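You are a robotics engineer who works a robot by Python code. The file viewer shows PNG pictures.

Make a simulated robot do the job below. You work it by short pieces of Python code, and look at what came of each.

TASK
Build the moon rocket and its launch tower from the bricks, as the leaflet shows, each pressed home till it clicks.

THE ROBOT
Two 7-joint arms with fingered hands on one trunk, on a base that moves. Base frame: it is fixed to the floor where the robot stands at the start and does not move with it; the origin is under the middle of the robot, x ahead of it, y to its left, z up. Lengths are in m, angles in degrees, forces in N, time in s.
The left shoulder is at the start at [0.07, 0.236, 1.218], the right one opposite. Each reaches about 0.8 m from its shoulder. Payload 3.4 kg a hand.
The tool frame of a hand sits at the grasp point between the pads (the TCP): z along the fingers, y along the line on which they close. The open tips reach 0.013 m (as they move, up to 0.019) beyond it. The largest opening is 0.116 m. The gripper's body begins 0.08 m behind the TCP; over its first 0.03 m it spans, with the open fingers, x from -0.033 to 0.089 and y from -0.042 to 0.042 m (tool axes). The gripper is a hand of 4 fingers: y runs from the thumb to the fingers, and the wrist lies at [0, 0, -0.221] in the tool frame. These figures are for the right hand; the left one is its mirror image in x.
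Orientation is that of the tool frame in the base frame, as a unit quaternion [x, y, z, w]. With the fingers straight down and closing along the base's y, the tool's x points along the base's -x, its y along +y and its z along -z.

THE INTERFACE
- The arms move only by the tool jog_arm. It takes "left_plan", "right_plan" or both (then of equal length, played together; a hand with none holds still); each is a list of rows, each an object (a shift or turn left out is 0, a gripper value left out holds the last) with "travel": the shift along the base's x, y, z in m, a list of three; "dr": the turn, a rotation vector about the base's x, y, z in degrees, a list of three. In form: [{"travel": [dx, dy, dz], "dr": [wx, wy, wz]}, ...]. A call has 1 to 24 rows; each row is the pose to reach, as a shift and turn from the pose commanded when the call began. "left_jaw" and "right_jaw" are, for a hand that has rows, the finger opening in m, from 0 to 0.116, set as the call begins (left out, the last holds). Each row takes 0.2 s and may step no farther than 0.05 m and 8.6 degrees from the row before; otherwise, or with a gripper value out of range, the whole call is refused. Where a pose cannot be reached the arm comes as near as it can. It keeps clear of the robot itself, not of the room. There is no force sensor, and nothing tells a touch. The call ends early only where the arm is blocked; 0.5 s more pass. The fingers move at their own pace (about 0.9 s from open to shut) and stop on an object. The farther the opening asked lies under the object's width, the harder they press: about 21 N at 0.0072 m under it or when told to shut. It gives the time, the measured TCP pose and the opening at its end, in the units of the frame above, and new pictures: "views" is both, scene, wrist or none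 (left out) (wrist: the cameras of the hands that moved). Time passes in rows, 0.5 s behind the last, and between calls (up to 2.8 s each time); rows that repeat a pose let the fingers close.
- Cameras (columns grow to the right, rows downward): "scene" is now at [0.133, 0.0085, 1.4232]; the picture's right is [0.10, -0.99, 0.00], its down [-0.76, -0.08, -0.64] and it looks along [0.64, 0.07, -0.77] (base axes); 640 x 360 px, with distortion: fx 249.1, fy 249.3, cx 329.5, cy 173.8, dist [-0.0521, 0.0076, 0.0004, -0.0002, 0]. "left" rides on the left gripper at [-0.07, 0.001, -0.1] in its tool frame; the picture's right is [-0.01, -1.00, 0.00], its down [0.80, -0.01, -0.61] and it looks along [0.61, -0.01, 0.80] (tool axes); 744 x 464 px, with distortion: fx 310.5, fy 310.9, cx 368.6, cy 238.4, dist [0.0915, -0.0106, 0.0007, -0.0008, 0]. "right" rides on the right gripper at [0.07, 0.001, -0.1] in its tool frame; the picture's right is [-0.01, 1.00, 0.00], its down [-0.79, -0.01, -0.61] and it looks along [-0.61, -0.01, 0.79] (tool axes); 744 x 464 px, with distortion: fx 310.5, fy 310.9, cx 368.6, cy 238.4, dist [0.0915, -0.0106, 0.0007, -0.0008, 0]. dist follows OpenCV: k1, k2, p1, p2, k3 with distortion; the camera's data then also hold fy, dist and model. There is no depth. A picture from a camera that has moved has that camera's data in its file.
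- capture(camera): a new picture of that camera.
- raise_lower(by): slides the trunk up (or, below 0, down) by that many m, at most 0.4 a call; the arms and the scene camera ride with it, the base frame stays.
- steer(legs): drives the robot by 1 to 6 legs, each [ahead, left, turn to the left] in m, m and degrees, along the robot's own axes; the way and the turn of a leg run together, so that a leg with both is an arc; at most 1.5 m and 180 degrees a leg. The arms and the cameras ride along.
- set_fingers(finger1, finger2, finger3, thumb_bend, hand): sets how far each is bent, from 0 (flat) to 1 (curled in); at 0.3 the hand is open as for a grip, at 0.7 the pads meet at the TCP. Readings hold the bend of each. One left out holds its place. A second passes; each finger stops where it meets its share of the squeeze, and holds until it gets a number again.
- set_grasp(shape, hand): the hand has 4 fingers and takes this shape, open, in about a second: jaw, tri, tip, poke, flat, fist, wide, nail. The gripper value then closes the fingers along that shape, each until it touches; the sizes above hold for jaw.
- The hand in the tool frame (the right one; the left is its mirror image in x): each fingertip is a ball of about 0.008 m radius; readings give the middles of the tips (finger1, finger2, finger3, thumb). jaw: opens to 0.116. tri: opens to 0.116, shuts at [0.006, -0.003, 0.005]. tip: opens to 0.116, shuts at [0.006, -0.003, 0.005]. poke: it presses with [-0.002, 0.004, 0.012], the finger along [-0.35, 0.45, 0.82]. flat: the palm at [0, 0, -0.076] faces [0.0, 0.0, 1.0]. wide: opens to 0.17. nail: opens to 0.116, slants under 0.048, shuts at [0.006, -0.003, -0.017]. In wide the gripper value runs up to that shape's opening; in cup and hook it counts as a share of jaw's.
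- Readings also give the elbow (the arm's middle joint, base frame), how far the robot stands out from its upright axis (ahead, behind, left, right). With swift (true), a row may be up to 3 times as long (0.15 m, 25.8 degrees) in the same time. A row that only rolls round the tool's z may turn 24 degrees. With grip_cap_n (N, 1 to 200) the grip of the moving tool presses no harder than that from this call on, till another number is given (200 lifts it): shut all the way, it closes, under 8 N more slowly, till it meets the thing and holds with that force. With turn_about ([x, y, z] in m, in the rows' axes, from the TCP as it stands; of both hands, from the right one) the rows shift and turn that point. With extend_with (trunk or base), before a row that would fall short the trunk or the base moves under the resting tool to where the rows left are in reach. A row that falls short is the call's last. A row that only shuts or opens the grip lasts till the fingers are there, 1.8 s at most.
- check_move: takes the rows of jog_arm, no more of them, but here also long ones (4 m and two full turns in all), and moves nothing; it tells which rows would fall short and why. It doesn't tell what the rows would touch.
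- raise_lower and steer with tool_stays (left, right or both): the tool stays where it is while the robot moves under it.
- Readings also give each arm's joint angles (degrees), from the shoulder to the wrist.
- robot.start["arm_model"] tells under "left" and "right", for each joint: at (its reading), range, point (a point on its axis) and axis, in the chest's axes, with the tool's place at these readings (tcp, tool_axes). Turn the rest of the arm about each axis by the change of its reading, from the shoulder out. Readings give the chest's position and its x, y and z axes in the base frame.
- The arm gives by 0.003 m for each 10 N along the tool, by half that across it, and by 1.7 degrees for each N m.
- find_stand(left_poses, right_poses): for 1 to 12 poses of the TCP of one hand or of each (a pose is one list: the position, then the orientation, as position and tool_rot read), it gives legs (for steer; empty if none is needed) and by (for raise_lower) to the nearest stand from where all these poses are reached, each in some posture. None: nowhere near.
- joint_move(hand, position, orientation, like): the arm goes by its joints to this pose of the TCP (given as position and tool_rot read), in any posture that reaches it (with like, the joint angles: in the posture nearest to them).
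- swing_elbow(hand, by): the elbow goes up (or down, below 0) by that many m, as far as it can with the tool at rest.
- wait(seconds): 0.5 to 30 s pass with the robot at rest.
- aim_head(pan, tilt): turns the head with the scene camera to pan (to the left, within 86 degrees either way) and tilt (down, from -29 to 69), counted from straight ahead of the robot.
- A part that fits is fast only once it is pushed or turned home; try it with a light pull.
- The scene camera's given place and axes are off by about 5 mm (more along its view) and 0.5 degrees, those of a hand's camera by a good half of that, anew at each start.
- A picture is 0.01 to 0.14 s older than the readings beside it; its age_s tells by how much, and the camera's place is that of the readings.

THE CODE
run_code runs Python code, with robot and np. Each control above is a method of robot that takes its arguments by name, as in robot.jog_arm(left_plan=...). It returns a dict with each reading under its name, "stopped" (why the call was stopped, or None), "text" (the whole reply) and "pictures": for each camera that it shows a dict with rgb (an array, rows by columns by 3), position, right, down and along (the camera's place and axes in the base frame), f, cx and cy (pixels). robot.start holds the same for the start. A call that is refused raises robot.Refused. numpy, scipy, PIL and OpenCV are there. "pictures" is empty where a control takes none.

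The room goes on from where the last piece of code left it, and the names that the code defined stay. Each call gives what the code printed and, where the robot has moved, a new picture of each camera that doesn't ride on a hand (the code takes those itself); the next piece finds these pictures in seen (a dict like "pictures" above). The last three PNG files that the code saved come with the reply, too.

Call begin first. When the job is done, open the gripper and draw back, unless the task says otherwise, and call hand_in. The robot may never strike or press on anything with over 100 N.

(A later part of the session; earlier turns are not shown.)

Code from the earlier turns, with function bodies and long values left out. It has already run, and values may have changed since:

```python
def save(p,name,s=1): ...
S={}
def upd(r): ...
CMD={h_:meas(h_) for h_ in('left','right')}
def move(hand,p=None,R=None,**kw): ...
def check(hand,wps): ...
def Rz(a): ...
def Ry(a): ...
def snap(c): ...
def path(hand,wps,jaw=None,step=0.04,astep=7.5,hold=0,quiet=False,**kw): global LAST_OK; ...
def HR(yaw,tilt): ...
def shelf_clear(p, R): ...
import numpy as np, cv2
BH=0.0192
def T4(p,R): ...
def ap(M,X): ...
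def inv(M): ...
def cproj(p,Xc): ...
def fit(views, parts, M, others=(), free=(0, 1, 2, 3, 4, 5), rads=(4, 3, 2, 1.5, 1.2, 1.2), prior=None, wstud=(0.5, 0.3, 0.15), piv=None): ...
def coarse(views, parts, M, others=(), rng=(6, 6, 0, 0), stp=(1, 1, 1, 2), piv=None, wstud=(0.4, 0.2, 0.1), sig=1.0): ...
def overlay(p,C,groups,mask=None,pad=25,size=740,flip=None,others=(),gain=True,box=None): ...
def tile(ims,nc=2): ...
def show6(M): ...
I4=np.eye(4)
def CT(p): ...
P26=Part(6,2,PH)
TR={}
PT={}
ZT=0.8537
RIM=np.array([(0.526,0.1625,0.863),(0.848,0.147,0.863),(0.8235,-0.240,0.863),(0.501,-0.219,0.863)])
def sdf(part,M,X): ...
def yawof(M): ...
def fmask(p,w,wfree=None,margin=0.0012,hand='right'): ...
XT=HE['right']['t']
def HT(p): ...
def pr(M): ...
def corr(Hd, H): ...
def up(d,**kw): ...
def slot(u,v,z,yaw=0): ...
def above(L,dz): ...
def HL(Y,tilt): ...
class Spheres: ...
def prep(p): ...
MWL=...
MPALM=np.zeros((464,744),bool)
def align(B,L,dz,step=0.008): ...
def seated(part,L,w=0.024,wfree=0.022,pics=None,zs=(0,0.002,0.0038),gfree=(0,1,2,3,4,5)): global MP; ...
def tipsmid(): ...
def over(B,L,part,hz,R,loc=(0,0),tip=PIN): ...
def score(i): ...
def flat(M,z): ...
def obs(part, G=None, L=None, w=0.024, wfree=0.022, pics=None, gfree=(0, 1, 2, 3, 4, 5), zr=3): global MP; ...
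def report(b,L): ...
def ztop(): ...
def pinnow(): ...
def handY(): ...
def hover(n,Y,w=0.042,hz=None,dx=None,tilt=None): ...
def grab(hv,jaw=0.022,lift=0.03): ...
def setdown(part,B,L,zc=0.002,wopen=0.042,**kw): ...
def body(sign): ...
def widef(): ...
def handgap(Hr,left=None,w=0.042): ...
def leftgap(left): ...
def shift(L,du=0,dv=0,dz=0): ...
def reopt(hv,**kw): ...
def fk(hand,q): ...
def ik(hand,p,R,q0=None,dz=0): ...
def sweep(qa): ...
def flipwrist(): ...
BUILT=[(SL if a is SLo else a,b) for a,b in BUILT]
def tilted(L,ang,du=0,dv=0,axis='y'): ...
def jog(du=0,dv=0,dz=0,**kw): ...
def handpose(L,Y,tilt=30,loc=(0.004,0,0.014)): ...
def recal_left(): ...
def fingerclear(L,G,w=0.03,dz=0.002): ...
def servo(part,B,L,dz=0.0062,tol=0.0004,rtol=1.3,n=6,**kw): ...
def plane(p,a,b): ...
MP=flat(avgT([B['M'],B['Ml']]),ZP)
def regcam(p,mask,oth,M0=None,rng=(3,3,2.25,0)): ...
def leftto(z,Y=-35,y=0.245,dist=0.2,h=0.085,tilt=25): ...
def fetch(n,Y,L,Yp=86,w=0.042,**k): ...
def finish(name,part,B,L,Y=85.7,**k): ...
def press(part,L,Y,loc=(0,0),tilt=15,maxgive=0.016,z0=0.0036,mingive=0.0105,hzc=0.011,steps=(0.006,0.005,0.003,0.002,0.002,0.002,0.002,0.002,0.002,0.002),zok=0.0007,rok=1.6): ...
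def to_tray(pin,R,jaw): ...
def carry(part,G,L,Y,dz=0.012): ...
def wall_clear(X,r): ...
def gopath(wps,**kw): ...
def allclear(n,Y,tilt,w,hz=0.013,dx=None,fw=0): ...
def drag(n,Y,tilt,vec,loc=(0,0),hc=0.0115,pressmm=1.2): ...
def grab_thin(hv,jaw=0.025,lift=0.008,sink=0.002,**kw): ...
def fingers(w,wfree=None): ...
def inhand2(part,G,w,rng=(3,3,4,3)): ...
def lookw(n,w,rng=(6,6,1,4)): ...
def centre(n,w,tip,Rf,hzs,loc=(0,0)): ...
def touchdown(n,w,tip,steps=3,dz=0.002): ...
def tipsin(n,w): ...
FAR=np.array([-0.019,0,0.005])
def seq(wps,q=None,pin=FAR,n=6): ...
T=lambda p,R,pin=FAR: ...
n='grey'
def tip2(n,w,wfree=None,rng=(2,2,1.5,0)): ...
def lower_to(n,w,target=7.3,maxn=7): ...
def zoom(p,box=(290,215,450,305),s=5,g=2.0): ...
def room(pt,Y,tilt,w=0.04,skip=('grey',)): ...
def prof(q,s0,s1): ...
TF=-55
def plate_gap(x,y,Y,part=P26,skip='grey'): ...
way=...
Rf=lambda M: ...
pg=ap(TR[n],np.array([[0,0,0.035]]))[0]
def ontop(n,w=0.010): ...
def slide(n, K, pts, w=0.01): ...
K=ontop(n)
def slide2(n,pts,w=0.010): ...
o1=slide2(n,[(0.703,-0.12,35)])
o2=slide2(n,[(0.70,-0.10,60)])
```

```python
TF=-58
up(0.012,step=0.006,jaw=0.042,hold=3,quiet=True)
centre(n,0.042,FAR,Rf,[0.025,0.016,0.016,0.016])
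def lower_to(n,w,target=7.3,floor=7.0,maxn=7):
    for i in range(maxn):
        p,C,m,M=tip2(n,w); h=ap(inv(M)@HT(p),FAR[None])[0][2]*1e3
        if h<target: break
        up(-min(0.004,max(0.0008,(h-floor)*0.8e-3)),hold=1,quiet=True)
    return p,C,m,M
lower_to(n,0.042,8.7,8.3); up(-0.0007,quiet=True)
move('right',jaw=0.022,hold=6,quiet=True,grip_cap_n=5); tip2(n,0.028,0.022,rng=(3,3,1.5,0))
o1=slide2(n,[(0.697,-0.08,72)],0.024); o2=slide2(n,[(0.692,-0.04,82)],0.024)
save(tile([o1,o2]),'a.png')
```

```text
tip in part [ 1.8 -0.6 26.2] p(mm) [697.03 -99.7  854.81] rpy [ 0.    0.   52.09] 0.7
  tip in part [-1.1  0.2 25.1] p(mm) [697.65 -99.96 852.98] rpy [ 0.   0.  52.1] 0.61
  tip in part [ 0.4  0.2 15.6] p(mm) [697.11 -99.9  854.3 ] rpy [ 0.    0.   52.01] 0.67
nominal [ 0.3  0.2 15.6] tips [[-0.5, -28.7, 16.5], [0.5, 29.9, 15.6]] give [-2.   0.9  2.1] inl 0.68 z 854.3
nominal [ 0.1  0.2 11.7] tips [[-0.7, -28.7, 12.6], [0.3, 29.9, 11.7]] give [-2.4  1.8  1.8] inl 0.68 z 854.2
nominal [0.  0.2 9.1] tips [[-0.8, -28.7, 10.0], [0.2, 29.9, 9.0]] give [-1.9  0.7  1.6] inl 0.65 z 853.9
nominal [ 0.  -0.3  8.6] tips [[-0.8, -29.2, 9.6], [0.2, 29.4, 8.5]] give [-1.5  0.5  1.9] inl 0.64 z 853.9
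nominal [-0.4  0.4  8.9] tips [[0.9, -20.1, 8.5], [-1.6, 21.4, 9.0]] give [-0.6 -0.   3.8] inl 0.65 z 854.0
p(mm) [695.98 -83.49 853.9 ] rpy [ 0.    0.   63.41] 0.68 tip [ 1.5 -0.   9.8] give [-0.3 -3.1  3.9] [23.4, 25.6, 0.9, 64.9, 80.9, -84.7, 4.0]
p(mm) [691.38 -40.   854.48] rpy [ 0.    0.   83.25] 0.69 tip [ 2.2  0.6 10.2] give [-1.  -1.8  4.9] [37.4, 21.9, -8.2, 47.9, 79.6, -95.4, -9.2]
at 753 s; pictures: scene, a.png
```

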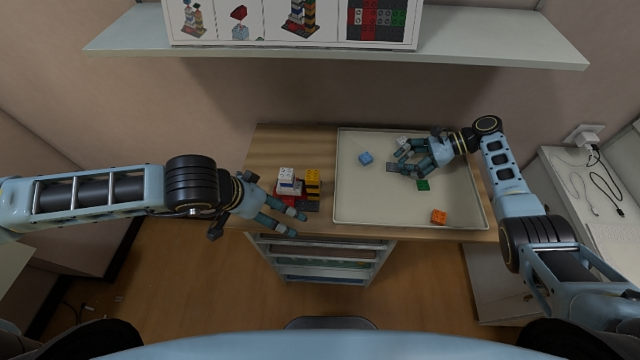

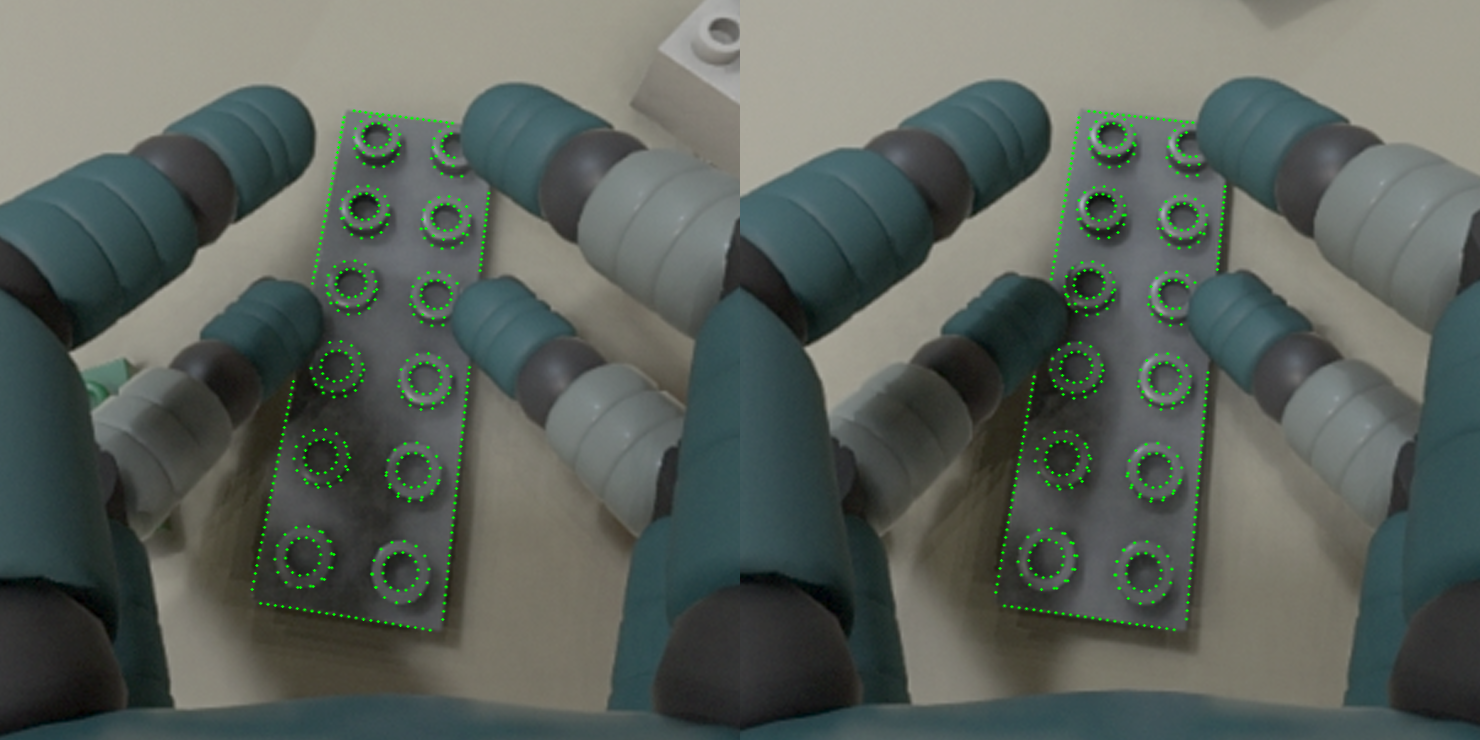

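```python
move('right',jaw=0.040,hold=3,quiet=True,grip_cap_n=200); up(0.004,quiet=True)
centre(n,0.040,FAR,Rf,[0.013,0.013,0.013])
lower_to(n,0.040,8.7,8.3); up(-0.0005,quiet=True)
move('right',jaw=0.026,hold=4,quiet=True); tip2(n,0.027,0.026,rng=(3,3,1.5,0)); print(S['right_fingertips'])
o1=slide2(n,[(0.686,-0.02,83),(0.66,0.005,83)],0.026); print(S['right_fingertips']); o2=slide2(n,[(0.615,0.05,87),(0.61,0.07,87)],0.026)
save(tile([o1,o2]),'a.png'); save(snap('right'),'b.png',1.5)
```

```text
tip in part [4.8 0.5 9.7] p(mm) [690.75 -40.16 854.69] rpy [ 0.    0.   83.88] 0.69
  tip in part [-0.8 -0.9 14. ] p(mm) [690.04 -39.85 853.73] rpy [ 0.    0.   83.99] 0.69
  tip in part [-0.7 -0.4 13.6] p(mm) [690.1  -39.54 854.38] rpy [ 0.    0.   83.82] 0.69
nominal [ 0.6 -0.2 13.2] tips [[0.7, -28.0, 13.1], [0.7, 28.9, 13.4]] give [-0.5  0.5  0.3] inl 0.68 z 853.0
nominal [ 0.7 -0.4  9.4] tips [[0.8, -28.2, 9.3], [0.8, 28.7, 9.5]] give [0.6 1.2 0.3] inl 0.7 z 853.4
nominal [1.6 0.2 8.6] tips [[1.7, -27.6, 8.5], [1.8, 29.3, 8.7]] give [-1.4  0.9  1.3] inl 0.68 z 853.9
nominal [0.9 2.7 8.7] tips [[1.6, -23.2, 8.2], [0.7, 23.5, 8.0]] give [-2.3  0.6  2.6] inl 0.66 z 854.3
[[0.0186, 0.0215, 0.0046], [-0.0192, 0.026, 0.0057], [-0.0195, -0.0208, 0.0054], [0.0188, -0.0214, 0.0049]]
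p(mm) [658.16   2.73 854.16] rpy [ 0.    0.   81.66] 0.69 tip [3.3 0.1 9.1] give [0.6 0.5 3. ] [19.6, 20.8, -4.9, 75.2, 79.0, -87.3, 6.4]
[[0.0186, 0.0215, 0.0046], [-0.0192, 0.0213, 0.0046], [-0.0185, -0.0215, 0.0042], [0.0188, -0.0214, 0.0049]]
p(mm) [609.27  69.13 854.02] rpy [ 0.    0.   87.16] 0.68 tip [ 3.8 -0.2  9.4] give [-0.1 -0.5  3. ] [12.2, 17.7, -9.2, 88.0, 76.6, -86.0, 11.6]
at 767 s; pictures: scene, a.png, b.png
```

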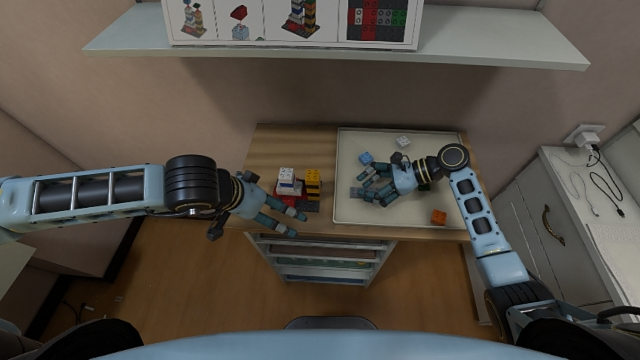

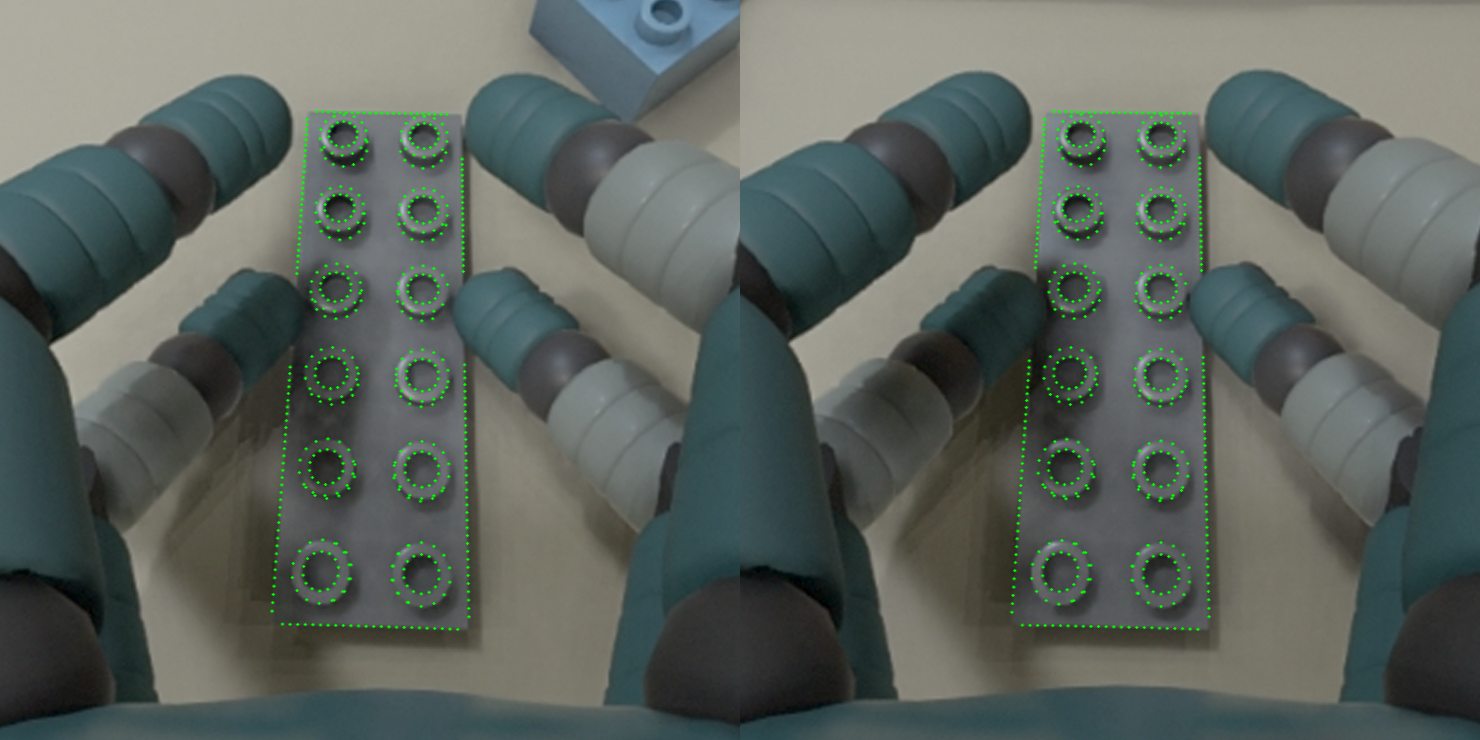

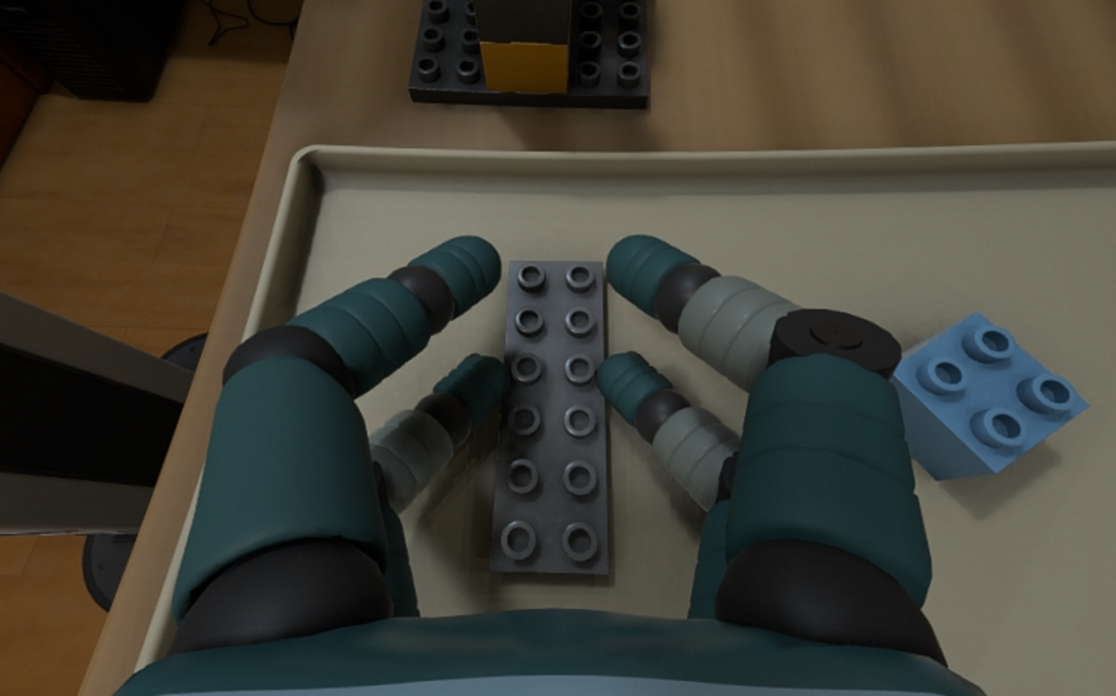

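```python
p=snap('right'); s=6; box=(270,140,470,300)
im=zoom(p,box,s,1.8).copy()
def circ(c,r):
    c=ap(inv(XT),np.array([c]))[0]; d=c/np.linalg.norm(c); a=np.cross(d,[0,1,0]); a/=np.linalg.norm(a); b=np.cross(d,a); an=np.linspace(0,2*np.pi,48)
    return cproj(p,c+r*(np.outer(np.cos(an),a)+np.outer(np.sin(an),b)))
for x in(0.019,-0.019):
    for y in(0.0213,-0.0213):
        for u in circ((x,y,0.005),0.008): cv2.circle(im,(int((u[0]+0.5-box[0])*s),int((u[1]+0.5-box[1])*s)),1,(255,255,0),-1)
save(im,'a.png'); print(XT[:3,3],S['right_fingertips'])
# rim silhouette
C=CT(p); g=p['rgb'].astype(float)
for col in(260,320,380,440,520,600):
    colr=(g[70:130,col-2:col+3,0]/g[70:130,col-2:col+3,2]).mean(1); r=70+np.argmin(np.diff(colr))+0.5
    uv=cv2.undistortPoints(np.array([[[col,r]]],np.float64),np.array([[310.5,0,368.6],[0,310.9,238.4],[0,0,1]]),np.array([0.0915,-0.0106,0.0007,-0.0008,0]))[0,0]
    d=C[:3,:3]@np.r_[uv,1]; print(col,r,np.round(C[:3,3]+d*(0.8655-C[2,3])/d[2],4))
```

```text
[ 0.0723  0.0009 -0.1023] [[0.0186, 0.0215, 0.0046], [-0.0192, 0.0213, 0.0046], [-0.0193, -0.0213, 0.0057], [0.0188, -0.0214, 0.0049]]
260 97.5 [0.5543 0.162  0.8655]
320 99.5 [0.5862 0.1601 0.8655]
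380 71.5 [0.6191 0.1782 0.8655]
440 100.5 [0.6501 0.1567 0.8655]
520 99.5 [0.691  0.1544 0.8655]
600 97.5 [0.7297 0.1523 0.8655]
at 767 s; pictures: a.png
```

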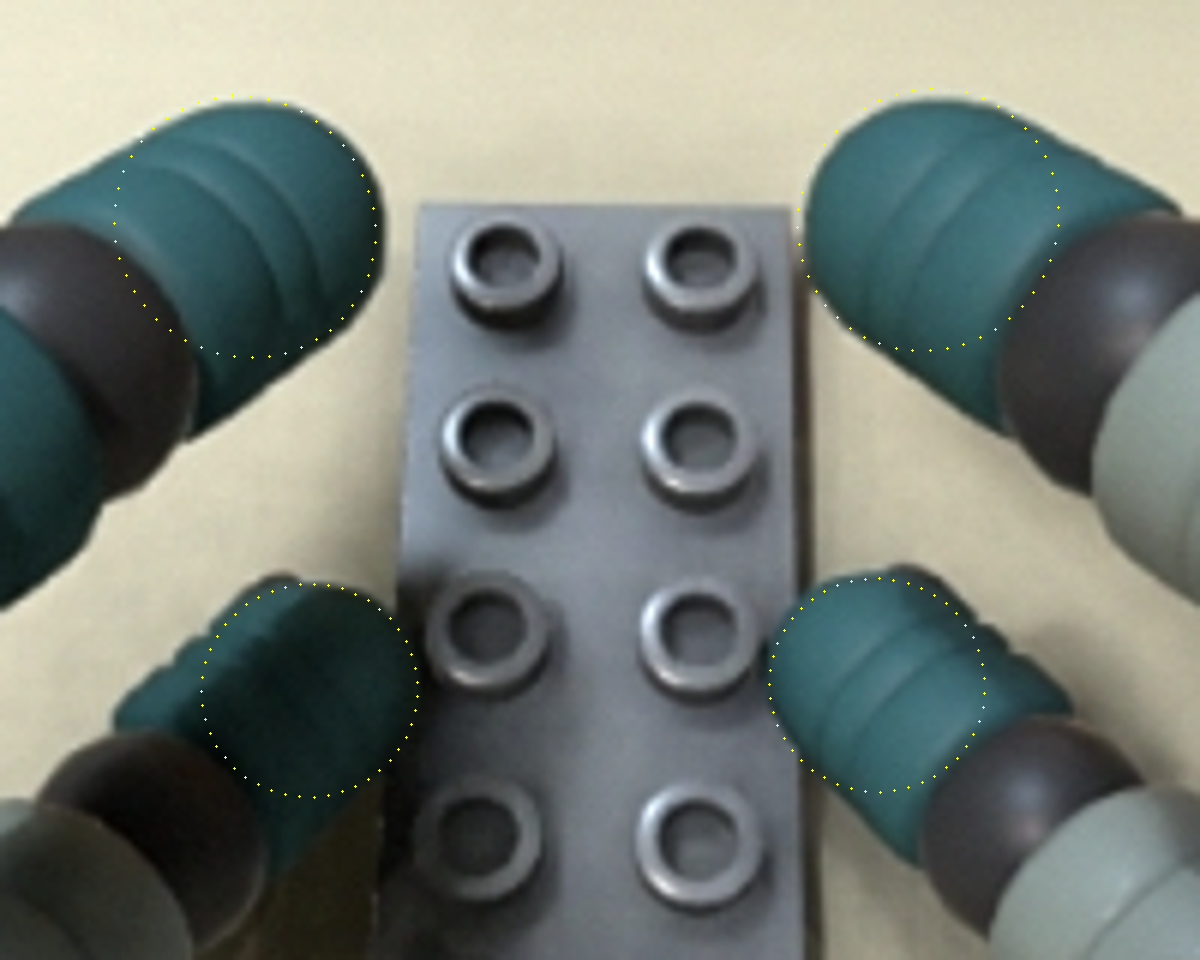

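```python
RIM[0,:2]=(0.526,0.162); RIM[1,:2]=(0.848,0.1443)
o1=slide2(n,[(0.611,0.102,86.8)],0.026)
move('right',jaw=0.040,hold=3,quiet=True); up(0.008,quiet=True)
TF=-78.5
room(ap(TR[n],np.array([[0,0,0.006]]))[0],87,78.5)
centre(n,0.040,FAR,Rf,[0.020,0.014,0.014,0.014])
print(S['right_joint angles'],S['right_elbow'])
lower_to(n,0.040,6.4,6.0,6)
for i in range(2): up(-0.001,hold=1,quiet=True); p,C,m,M=tip2(n,0.04)
save(overlay(p,C,[[(PT[n],M)]],m,pad=45),'a.png')
```

```text
p(mm) [611.3  101.62 854.67] rpy [ 0.    0.   86.84] 0.69 tip [4.7 0.2 9. ] give [-0.4  0.4  3.4] [13.3, 14.7, -12.4, 88.0, 73.7, -83.6, 13.8]
[0.611 0.102 0.86 ] 87 78.5 {'wh_far': 86.8, 'lblue': 27.5, 'green': 4.8, 'orange': 13.1, 'slD': 119.2} rim 23.4 wall 170 (array([ 14,  22, -19,  74, 106, -75,  -6]), 0.0)
  tip in part [ 5.2  0.3 16. ] p(mm) [611.33 101.85 854.34] rpy [ 0.   0.  86.9] 0.65
  tip in part [-1.2  0.4 20.5] p(mm) [612.12 102.15 854.41] rpy [ 0.    0.   86.92] 0.71
  tip in part [-0.  -0.6 14.5] p(mm) [611.71 101.9  853.3 ] rpy [ 0.    0.   86.85] 0.73
[10.5, 10.8, -3.5, 76.7, 90.0, -85.1, -2.4] [0.2947, -0.1144, 0.9774]
nominal [-0.  -0.6 14.5] tips [[-1.2, -28.4, 14.7], [0.4, 27.6, 15.0]] give [-0.8  0.1  1.9] inl 0.73 z 853.3
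nominal [ 0.7 -0.5 10. ] tips [[-0.4, -28.3, 10.2], [0.9, 27.7, 10.6]] give [-0.6  1.7  1.7] inl 0.72 z 853.8
nominal [-0.2 -0.4  6.9] tips [[0.3, -29.2, 6.6], [-0.0, 27.8, 7.5]] give [-0.6  0.5  2. ] inl 0.73 z 853.4
nominal [-0.2 -0.3  6.4] tips [[0.3, -29.1, 6.2], [-0.0, 27.9, 7.0]] give [-0.7  0.6  2.4] inl 0.73 z 853.4
nominal [-0.2 -0.3  6.4] tips [[0.2, -29.1, 6.2], [-0.1, 27.9, 7.0]] give [-0.8  0.6  3.1] inl 0.74 z 853.0
nominal [ 0.1 -0.2  6.2] tips [[0.5, -29.0, 6.0], [0.2, 28.0, 6.8]] give [-0.9 -0.1  3.9] inl 0.72 z 853.1
nominal [-0.2 -0.   6.3] tips [[0.2, -28.8, 6.1], [0.0, 28.2, 6.9]] give [-1.3 -0.2  4.8] inl 0.74 z 853.6
nominal [-0.1  0.   6.3] tips [[0.2, -28.8, 6.1], [0.1, 28.2, 6.8]] give [-1.3 -0.1  5.8] inl 0.74 z 853.6
at 777 s; pictures: scene, a.png
```

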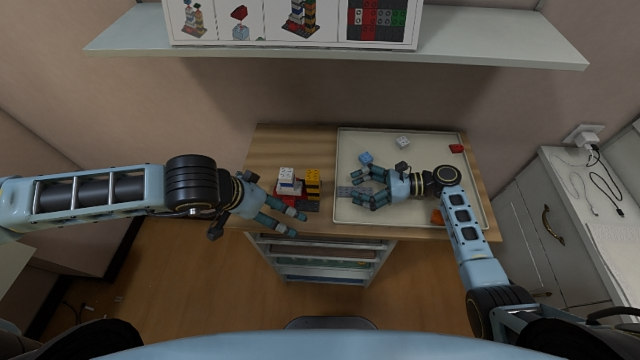

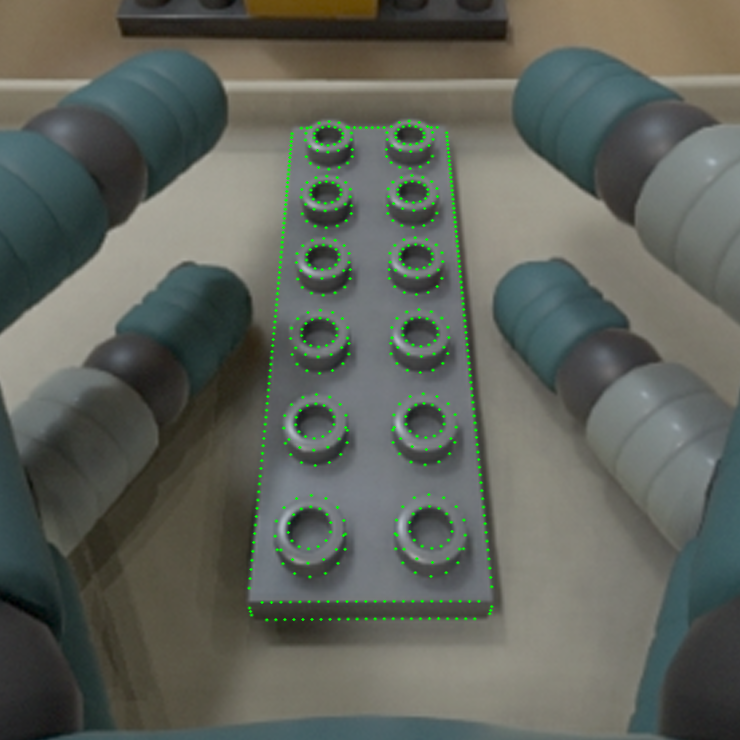

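```python
up(0.002,hold=1,quiet=True)
move('right',jaw=0.0275,hold=6,quiet=True); print(S['right_fingertips'])
def tip3(n,w,wfree=None,rng=(1.5,1.5,2,0)):
    p=snap('right'); C=CT(p); m=fmask(p,w if wfree is None else wfree,w); v=[(p,C,m)]; it=[(PT[n],I4)]
    M=coarse(v,it,TR[n],rng=rng,stp=(0.5,0.5,0.5,2)); M,inf=fit(v,it,M,rads=(3,2,1.5,1.2,1.2),piv=(0,0,0.006)); TR[n]=M
    H=inv(M)@HT(p); ft=np.array(S['right_fingertips'])
    print('t',S['time_s'],'tip',np.round(ap(H,FAR[None])[0]*1e3,1),'y',np.round(ft[1:3,1]*1e3,1),'give',np.round((np.array(S['right_position'])-CMD['right'][0])[2]*1e3,1),'inl',round(inf['inl'],2),show6(M))
    return p,C,m,M
p,C,m,M=tip3(n,0.028); zs=[zoom(p)]
for i in range(5):
    up(0.001,quiet=True); p,C,m,M=tip3(n,0.028)
    if i in(1,2,4): zs.append(zoom(p))
save(tile(zs),'a.png')
```

```text
[[0.0191, 0.0223, 0.0051], [-0.0185, 0.0229, 0.005], [-0.0195, -0.0223, 0.005], [0.0194, -0.0222, 0.0044]]
t 779.4 tip [0.1 0.6 6.5] y [ 22.9 -22.3] give 4.4 inl 0.77 p(mm) [611.7  103.4  853.62] rpy [-0.02 -0.46 87.22]
t 779.8 tip [0.  0.5 6.6] y [ 22.9 -22.3] give 3.5 inl 0.75 p(mm) [611.73 103.43 853.62] rpy [-0.07 -0.38 87.12]
t 780.2 tip [0.2 0.2 6.7] y [ 22.9 -22.6] give 2.7 inl 0.76 p(mm) [611.73 103.34 853.72] rpy [-0.05 -0.45 87.2 ]
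t 780.7 tip [ 0.8 -0.4  6.9] y [ 22.  -22.6] give 1.5 inl 0.76 p(mm) [611.38 102.63 853.79] rpy [-0.22 -0.58 86.17]
t 781.5 tip [ 0.5 -0.   7.3] y [ 21.7 -21.7] give 2.3 inl 0.77 p(mm) [611.95 103.38 854.95] rpy [-0.68 -0.73 86.18]
t 781.9 tip [0.6 0.  7.4] y [ 21.7 -21.7] give -0.6 inl 0.76 p(mm) [612.33 102.18 854.12] rpy [-0.61 -0.68 86.76]
at 782 s; pictures: scene, a.png
```

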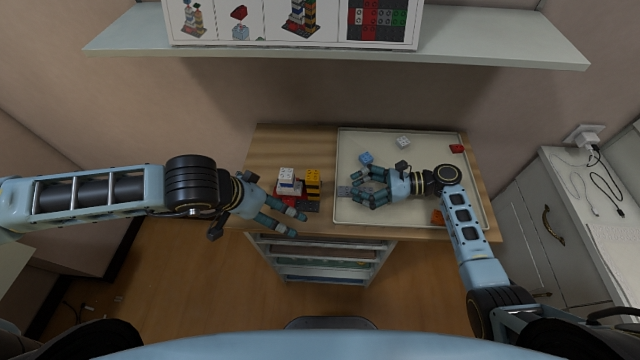

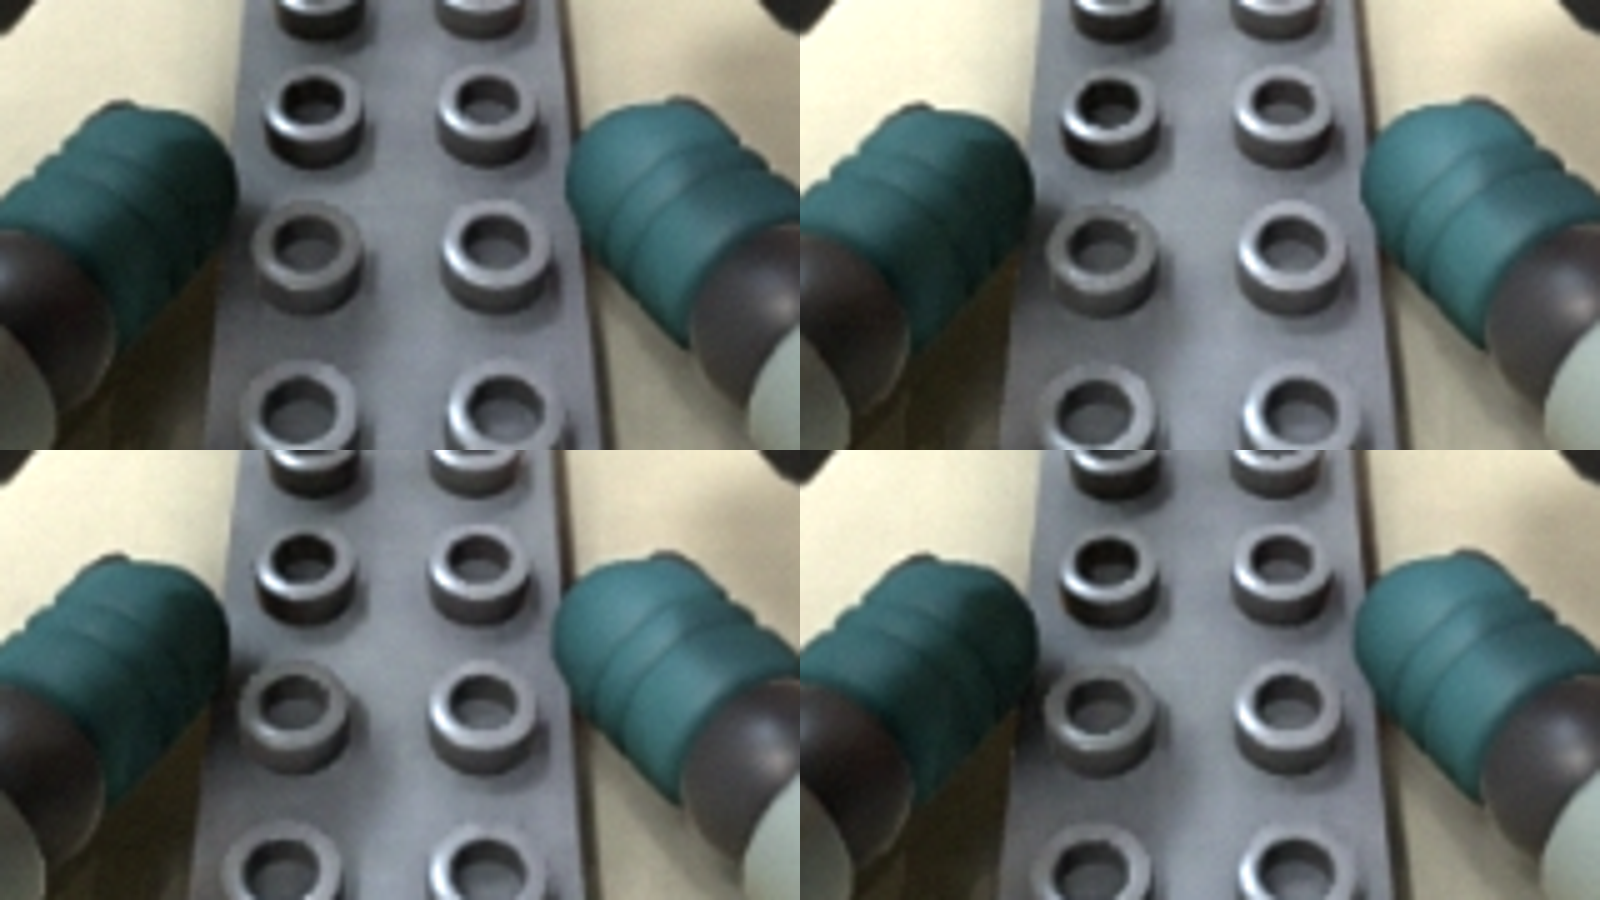

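```python
p,C,m,M=tip3(n,0.028); zs=[zoom(p)]
for i in range(3):
    up(0.002,quiet=True); p,C,m,M=tip3(n,0.028,rng=(1.5,1.5,3,0)); zs.append(zoom(p))
save(tile(zs),'a.png')
```

```text
t 781.9 tip [0.6 0.  7.4] y [ 21.7 -21.7] give -0.6 inl 0.76 p(mm) [612.34 102.19 854.12] rpy [-0.6  -0.69 86.75]
t 782.5 tip [0.6 0.1 7.4] y [ 21.7 -21.7] give 0.5 inl 0.76 p(mm) [612.88 102.14 856.75] rpy [-0.69 -0.69 86.55]
t 783.0 tip [0.5 0.3 7.5] y [ 21.7 -21.7] give 1.6 inl 0.77 p(mm) [611.63 101.81 859.  ] rpy [-1.25 -0.63 86.45]
t 783.5 tip [0.5 0.3 7.6] y [ 21.7 -21.7] give 1.7 inl 0.77 p(mm) [611.35 102.47 861.96] rpy [-1.26 -0.5  86.44]
at 783 s; pictures: scene, a.png
```

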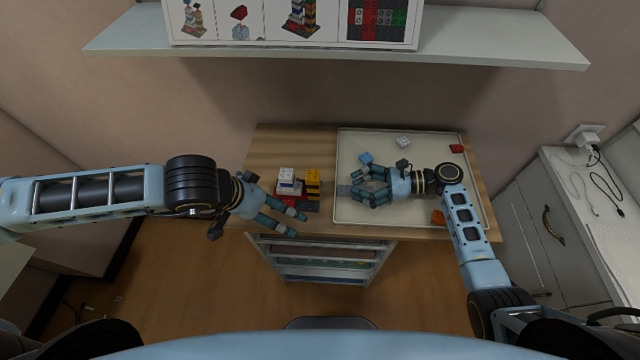

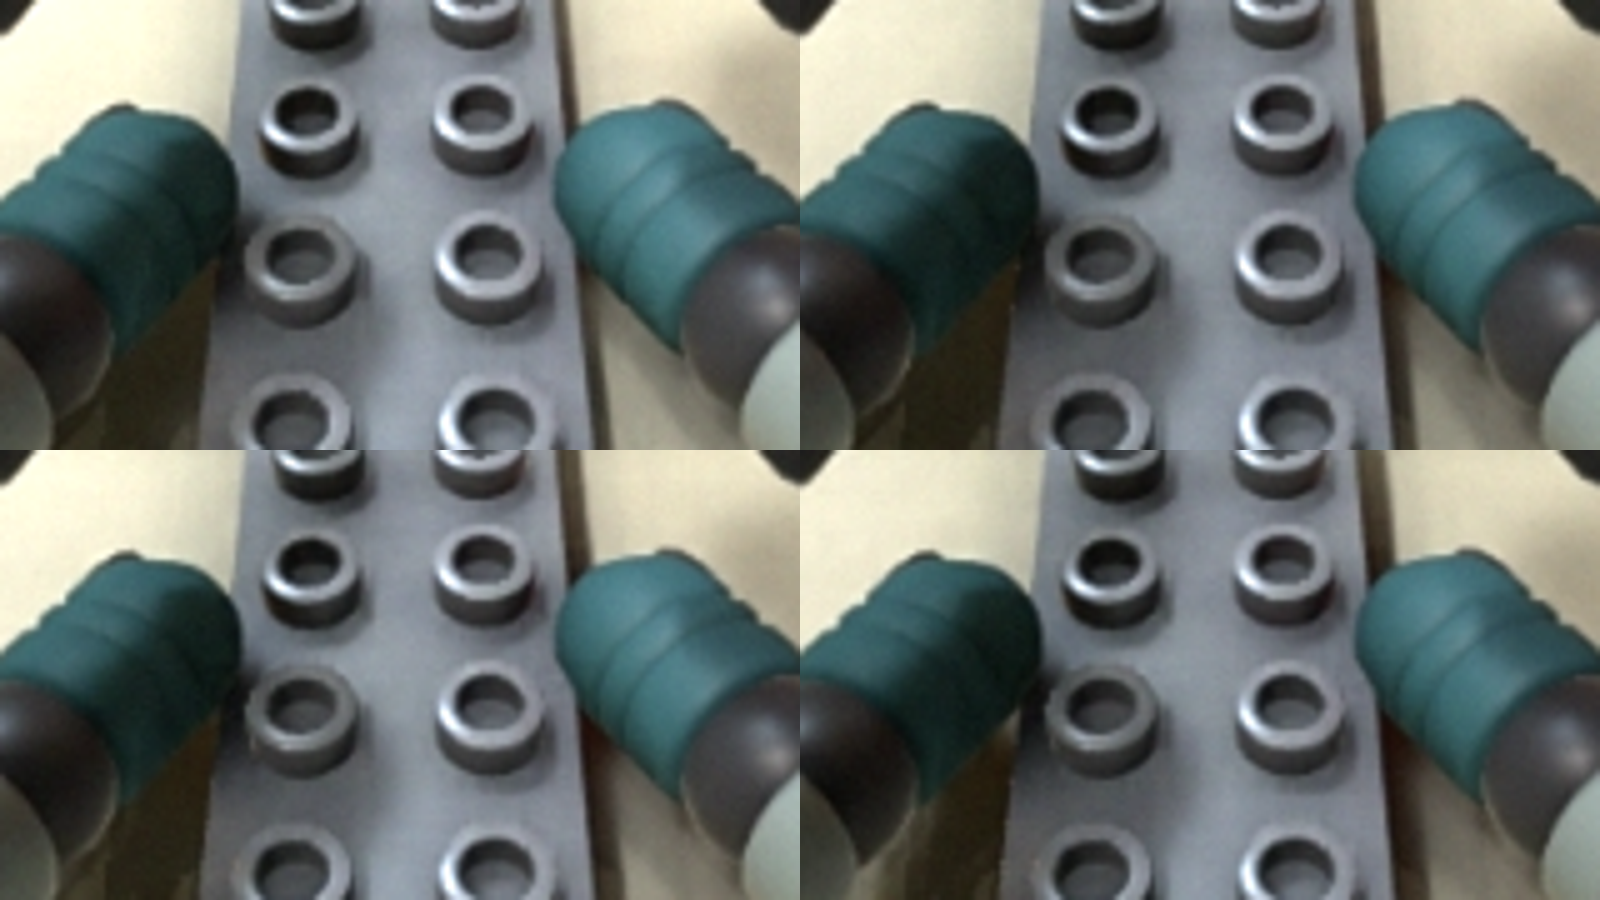

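```python
c0=CMD['right'][0].copy(); fw=Rz(86.5).apply([1,0,0])
path('right',[(c0+[0,0,0.008],None,0.008),(c0+[0,0,0.008]+fw*0.018,None,0.009)],quiet=True)
TR[n][:3,3]+=[0,0,0.008]+fw*0.018; p,C,m,M=tip3(n,0.028,rng=(2,2,3,0)); o1=overlay(p,C,[[(PT[n],M)]],m,pad=45)
dz=ZT+0.0072-M[2,3]
if M[2,3]>0.865:
    up(dz,step=0.004,quiet=True)
    TR[n]=M@T4((0,0,0),Ry(-8)); TR[n][2,3]+=dz; p,C,m,M=tip3(n,0.028,rng=(2,2,2,0))
save(tile([o1,overlay(p,C,[[(PT[n],M)]],m,pad=45)]),'a.png')
```

```text
t 784.5 tip [0.6 0.  7.8] y [ 21.7 -21.7] give 2.0 inl 0.73 p(mm) [613.04 118.85 868.92] rpy [-1.54 -0.46 87.75]
t 785.4 tip [ 0.9 -1.2  8.8] y [ 20.9 -20.2] give 2.8 inl 0.71 p(mm) [612.35 121.72 862.06] rpy [-5.39 -8.75 88.12]
at 785 s; pictures: scene, a.png
```

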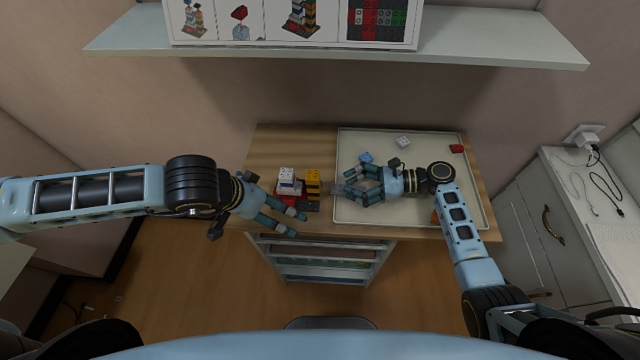

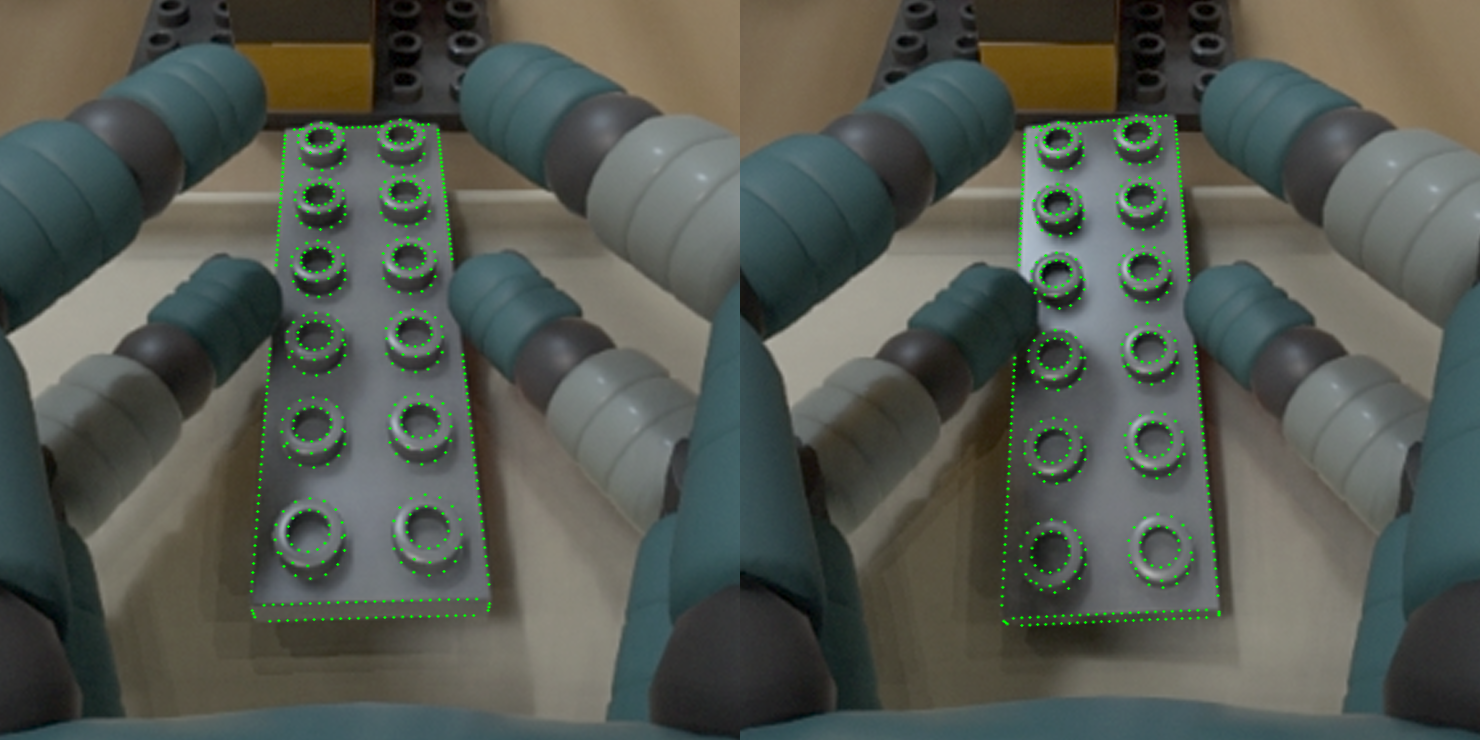

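```python
move('right',jaw=0.042,hold=3,quiet=True); p,C,m,M=tip3(n,0.042,rng=(2,2,2,2))
o1=overlay(p,C,[[(PT[n],M)]],m,pad=45)
Rf=lambda M: HR(yawof(M)+180,-68)
def aim(n,w,Rf,loc,tries=4,tol=0.0006):
    for k in range(tries):
        p,C,m,M=tip3(n,w,rng=(2,2,2,0)); R=Rf(M); pt=ap(M,np.array([loc]))[0]; a,b=corr(T4(pt-R.apply(FAR),R),HT(p)); e=a-CMD['right'][0]
        if k>0 and (np.linalg.norm(e)<tol or k==tries-1): break
        move('right',CMD['right'][0]+e*(0.7 if k else 1),b if k==0 else None,step=0.004,astep=3,quiet=True,hold=1)
    return p,C,m,M
p,C,m,M=aim(n,0.042,Rf,(0,0,0.0030),tries=5)
save(tile([o1,overlay(p,C,[[(PT[n],M)]],m,pad=45)]),'a.png')
```

```text
t 786.7 tip [-0.   0.   7.5] y [ 29.1 -28.6] give -0.6 inl 0.75 p(mm) [613.48 121.39 860.13] rpy [-0.58 -8.81 89.26]
t 786.7 tip [-0.   0.   7.5] y [ 29.1 -28.6] give -0.6 inl 0.75 p(mm) [613.48 121.4  860.13] rpy [-0.58 -8.81 89.26]
t 787.9 tip [ 1.3 -0.1  3.3] y [ 29.1 -28.6] give 1.3 inl 0.7 p(mm) [614.1  121.09 860.96] rpy [-0.6  -8.73 89.32]
t 788.7 tip [0.1 1.  3.2] y [ 29.1 -28.6] give 0.7 inl 0.7 p(mm) [612.83 120.55 860.45] rpy [-0.79 -8.77 89.14]
t 789.1 tip [-0.   1.1  3. ] y [ 29.1 -28.6] give 0.7 inl 0.71 p(mm) [612.86 120.59 860.47] rpy [-0.62 -8.75 89.17]
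t 789.6 tip [-0.6  0.1  2.4] y [ 29.1 -28.6] give 0.8 inl 0.69 p(mm) [612.44 120.94 860.96] rpy [-0.89 -8.74 89.21]
at 790 s; pictures: scene, a.png
```

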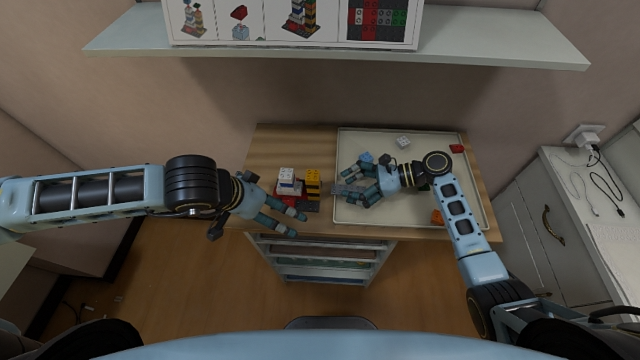

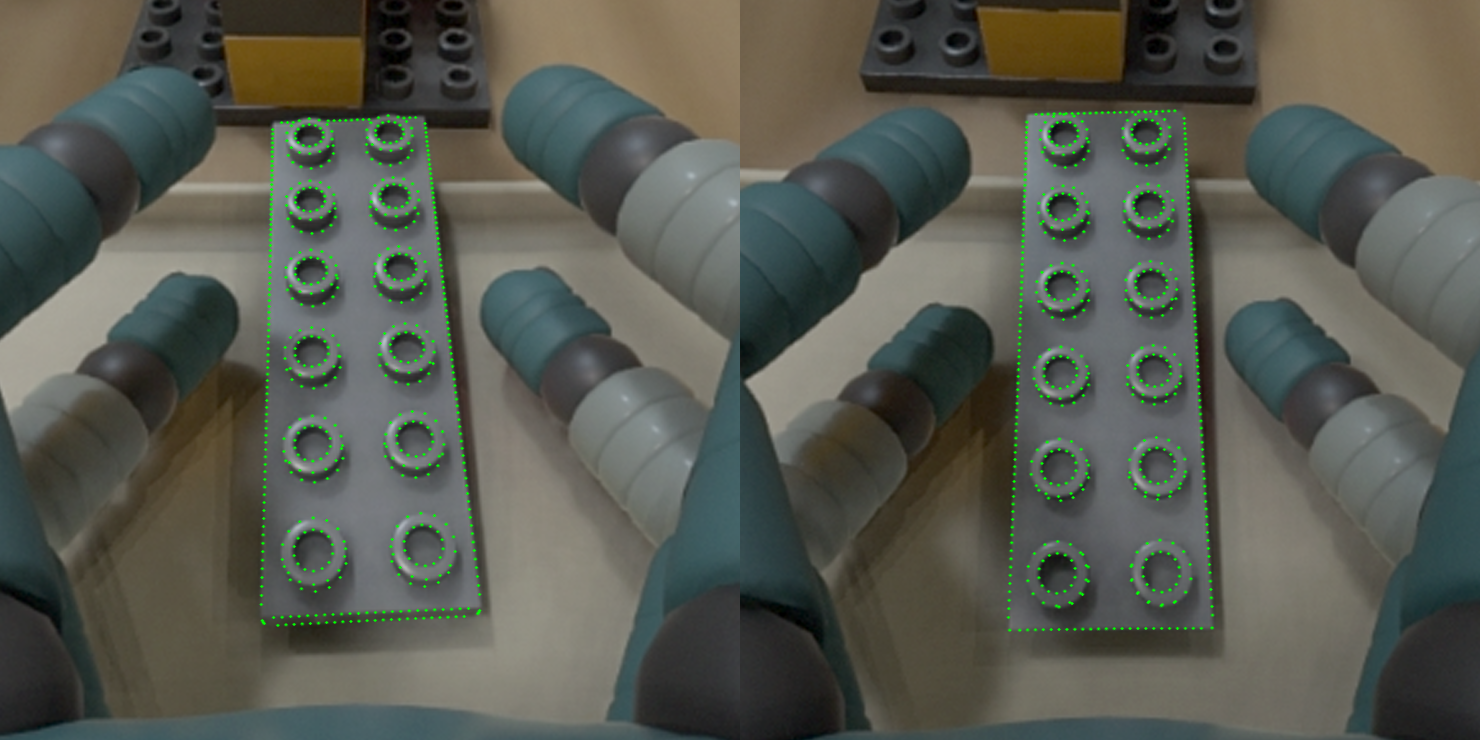

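```python
G=inv(HT(p))@M; Lg=slot(16,0,5*BH)
best=None
for k in(0,2):
    L2=Lg@T4((0,0,0),Rz(90*k)); H=MP@L2@inv(G); d=(pr(H)[1]*CMD['right'][1].inv()).magnitude(); print(k,np.degrees(d))
    if best is None or d<best[0]: best=(d,L2)
Lg=best[1]; H=MP@above(Lg,0.003)@inv(G); a,b=pr(H)
print(CMD['left'][0]); lp=leftto(0.945,y=0.245); print(lp[0])
for w in(0.027,0.042):
    F=np.vstack([fingers(w),body(1)]); X=ap(H,F[:,:3]); print(w,'model',min((sdf(p_,MP@M_,X)-F[:,3]).min() for p_,M_ in BUILT),'left now',handgap(H,w=w),'left new',handgap(H,left=lp,w=w),shelf_clear(a,b))
print(ik('right',a,b)); r=check('right',[(CMD['right'][0]+[0,0,0.12],b),(a+[0,0,0.02],b),(a,b)])
print(MPALM.sum(),MWL.sum())
```

```text
0 176.62139982505113
2 9.505841345640683
[0.5299 0.3101 0.949 ]
left gap [0.077 0.115] (array([  54,   63,  -70,  140, -126,   75,  131]), 0.0)
[0.5298 0.2991 0.969 ]
0.027 model 0.00756686593616317 left now 0.05072510173237356 left new 0.0489045143310312 0.07715409275896251
0.042 model 0.012129648384631113 left now 0.047224290330973445 left new 0.04533235914011485 0.07715409275896251
(array([ 38,  26, -52,  98,  83, -54,  48]), 0.0, array([ 0.39, -0.16,  1.05]))
every row is in reach
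right fingertips at the last pose, as now bent (base frame): [[0.636, 0.261, 0.991], [0.633, 0.242, 0.958], [0.575, 0.245, 0.96], [0.578, 0.266, 0.992]]
47616 120363
at 790 s; pictures: scene
```

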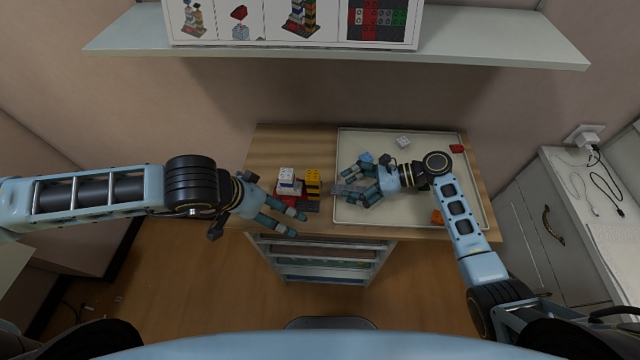

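```python
move('left',*lp,step=0.03,quiet=True,hold=1); o=recal_left(); save(o,'a.png')
p,C,m,M=tip3(n,0.042)
move('right',jaw=0.0265,hold=5,quiet=True); p,C,m,M=tip3(n,0.027)
up(0.005,step=0.003,quiet=True); TR[n][2,3]+=0.005; p,C,m,M=tip3(n,0.027,rng=(2,2,3,0))
for i in range(3):
    upd(robot.wait(seconds=1.0)); p,C,m,M=tip3(n,0.027)
save(overlay(p,C,[[(PT[n],M)]],m,pad=45),'b.png')
```

```text
left p(mm) [607.89 260.16 850.06] rpy [ -0.22   0.05 -94.38] 0.63
t 790.5 tip [-0.6  0.1  2.5] y [ 29.1 -28.6] give 0.9 inl 0.7 p(mm) [612.38 121.1  860.96] rpy [-0.72 -8.77 89.21]
t 792.4 tip [-0.5  0.6  2.6] y [ 23.  -22.1] give 1.0 inl 0.7 p(mm) [613.02 121.   860.95] rpy [-0.81 -8.81 88.85]
t 793.4 tip [-0.3  0.3  2.6] y [ 21.9 -22.3] give 0.6 inl 0.69 p(mm) [615.41 121.63 866.17] rpy [-0.27 -8.96 90.  ]
t 794.4 tip [-0.3  0.1  2.5] y [ 21.9 -21.3] give 0.6 inl 0.69 p(mm) [615.24 121.58 866.26] rpy [-0.5  -8.85 89.11]
t 795.4 tip [-0.3  0.2  2.5] y [ 21.9 -21.3] give 0.6 inl 0.69 p(mm) [615.33 121.52 866.24] rpy [-0.48 -8.9  89.07]
t 796.4 tip [-0.4  0.5  2.7] y [ 21.9 -21.3] give 0.6 inl 0.69 p(mm) [615.7  121.68 866.09] rpy [-0.72 -9.03 89.03]
at 796 s; pictures: scene, a.png, b.png
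```

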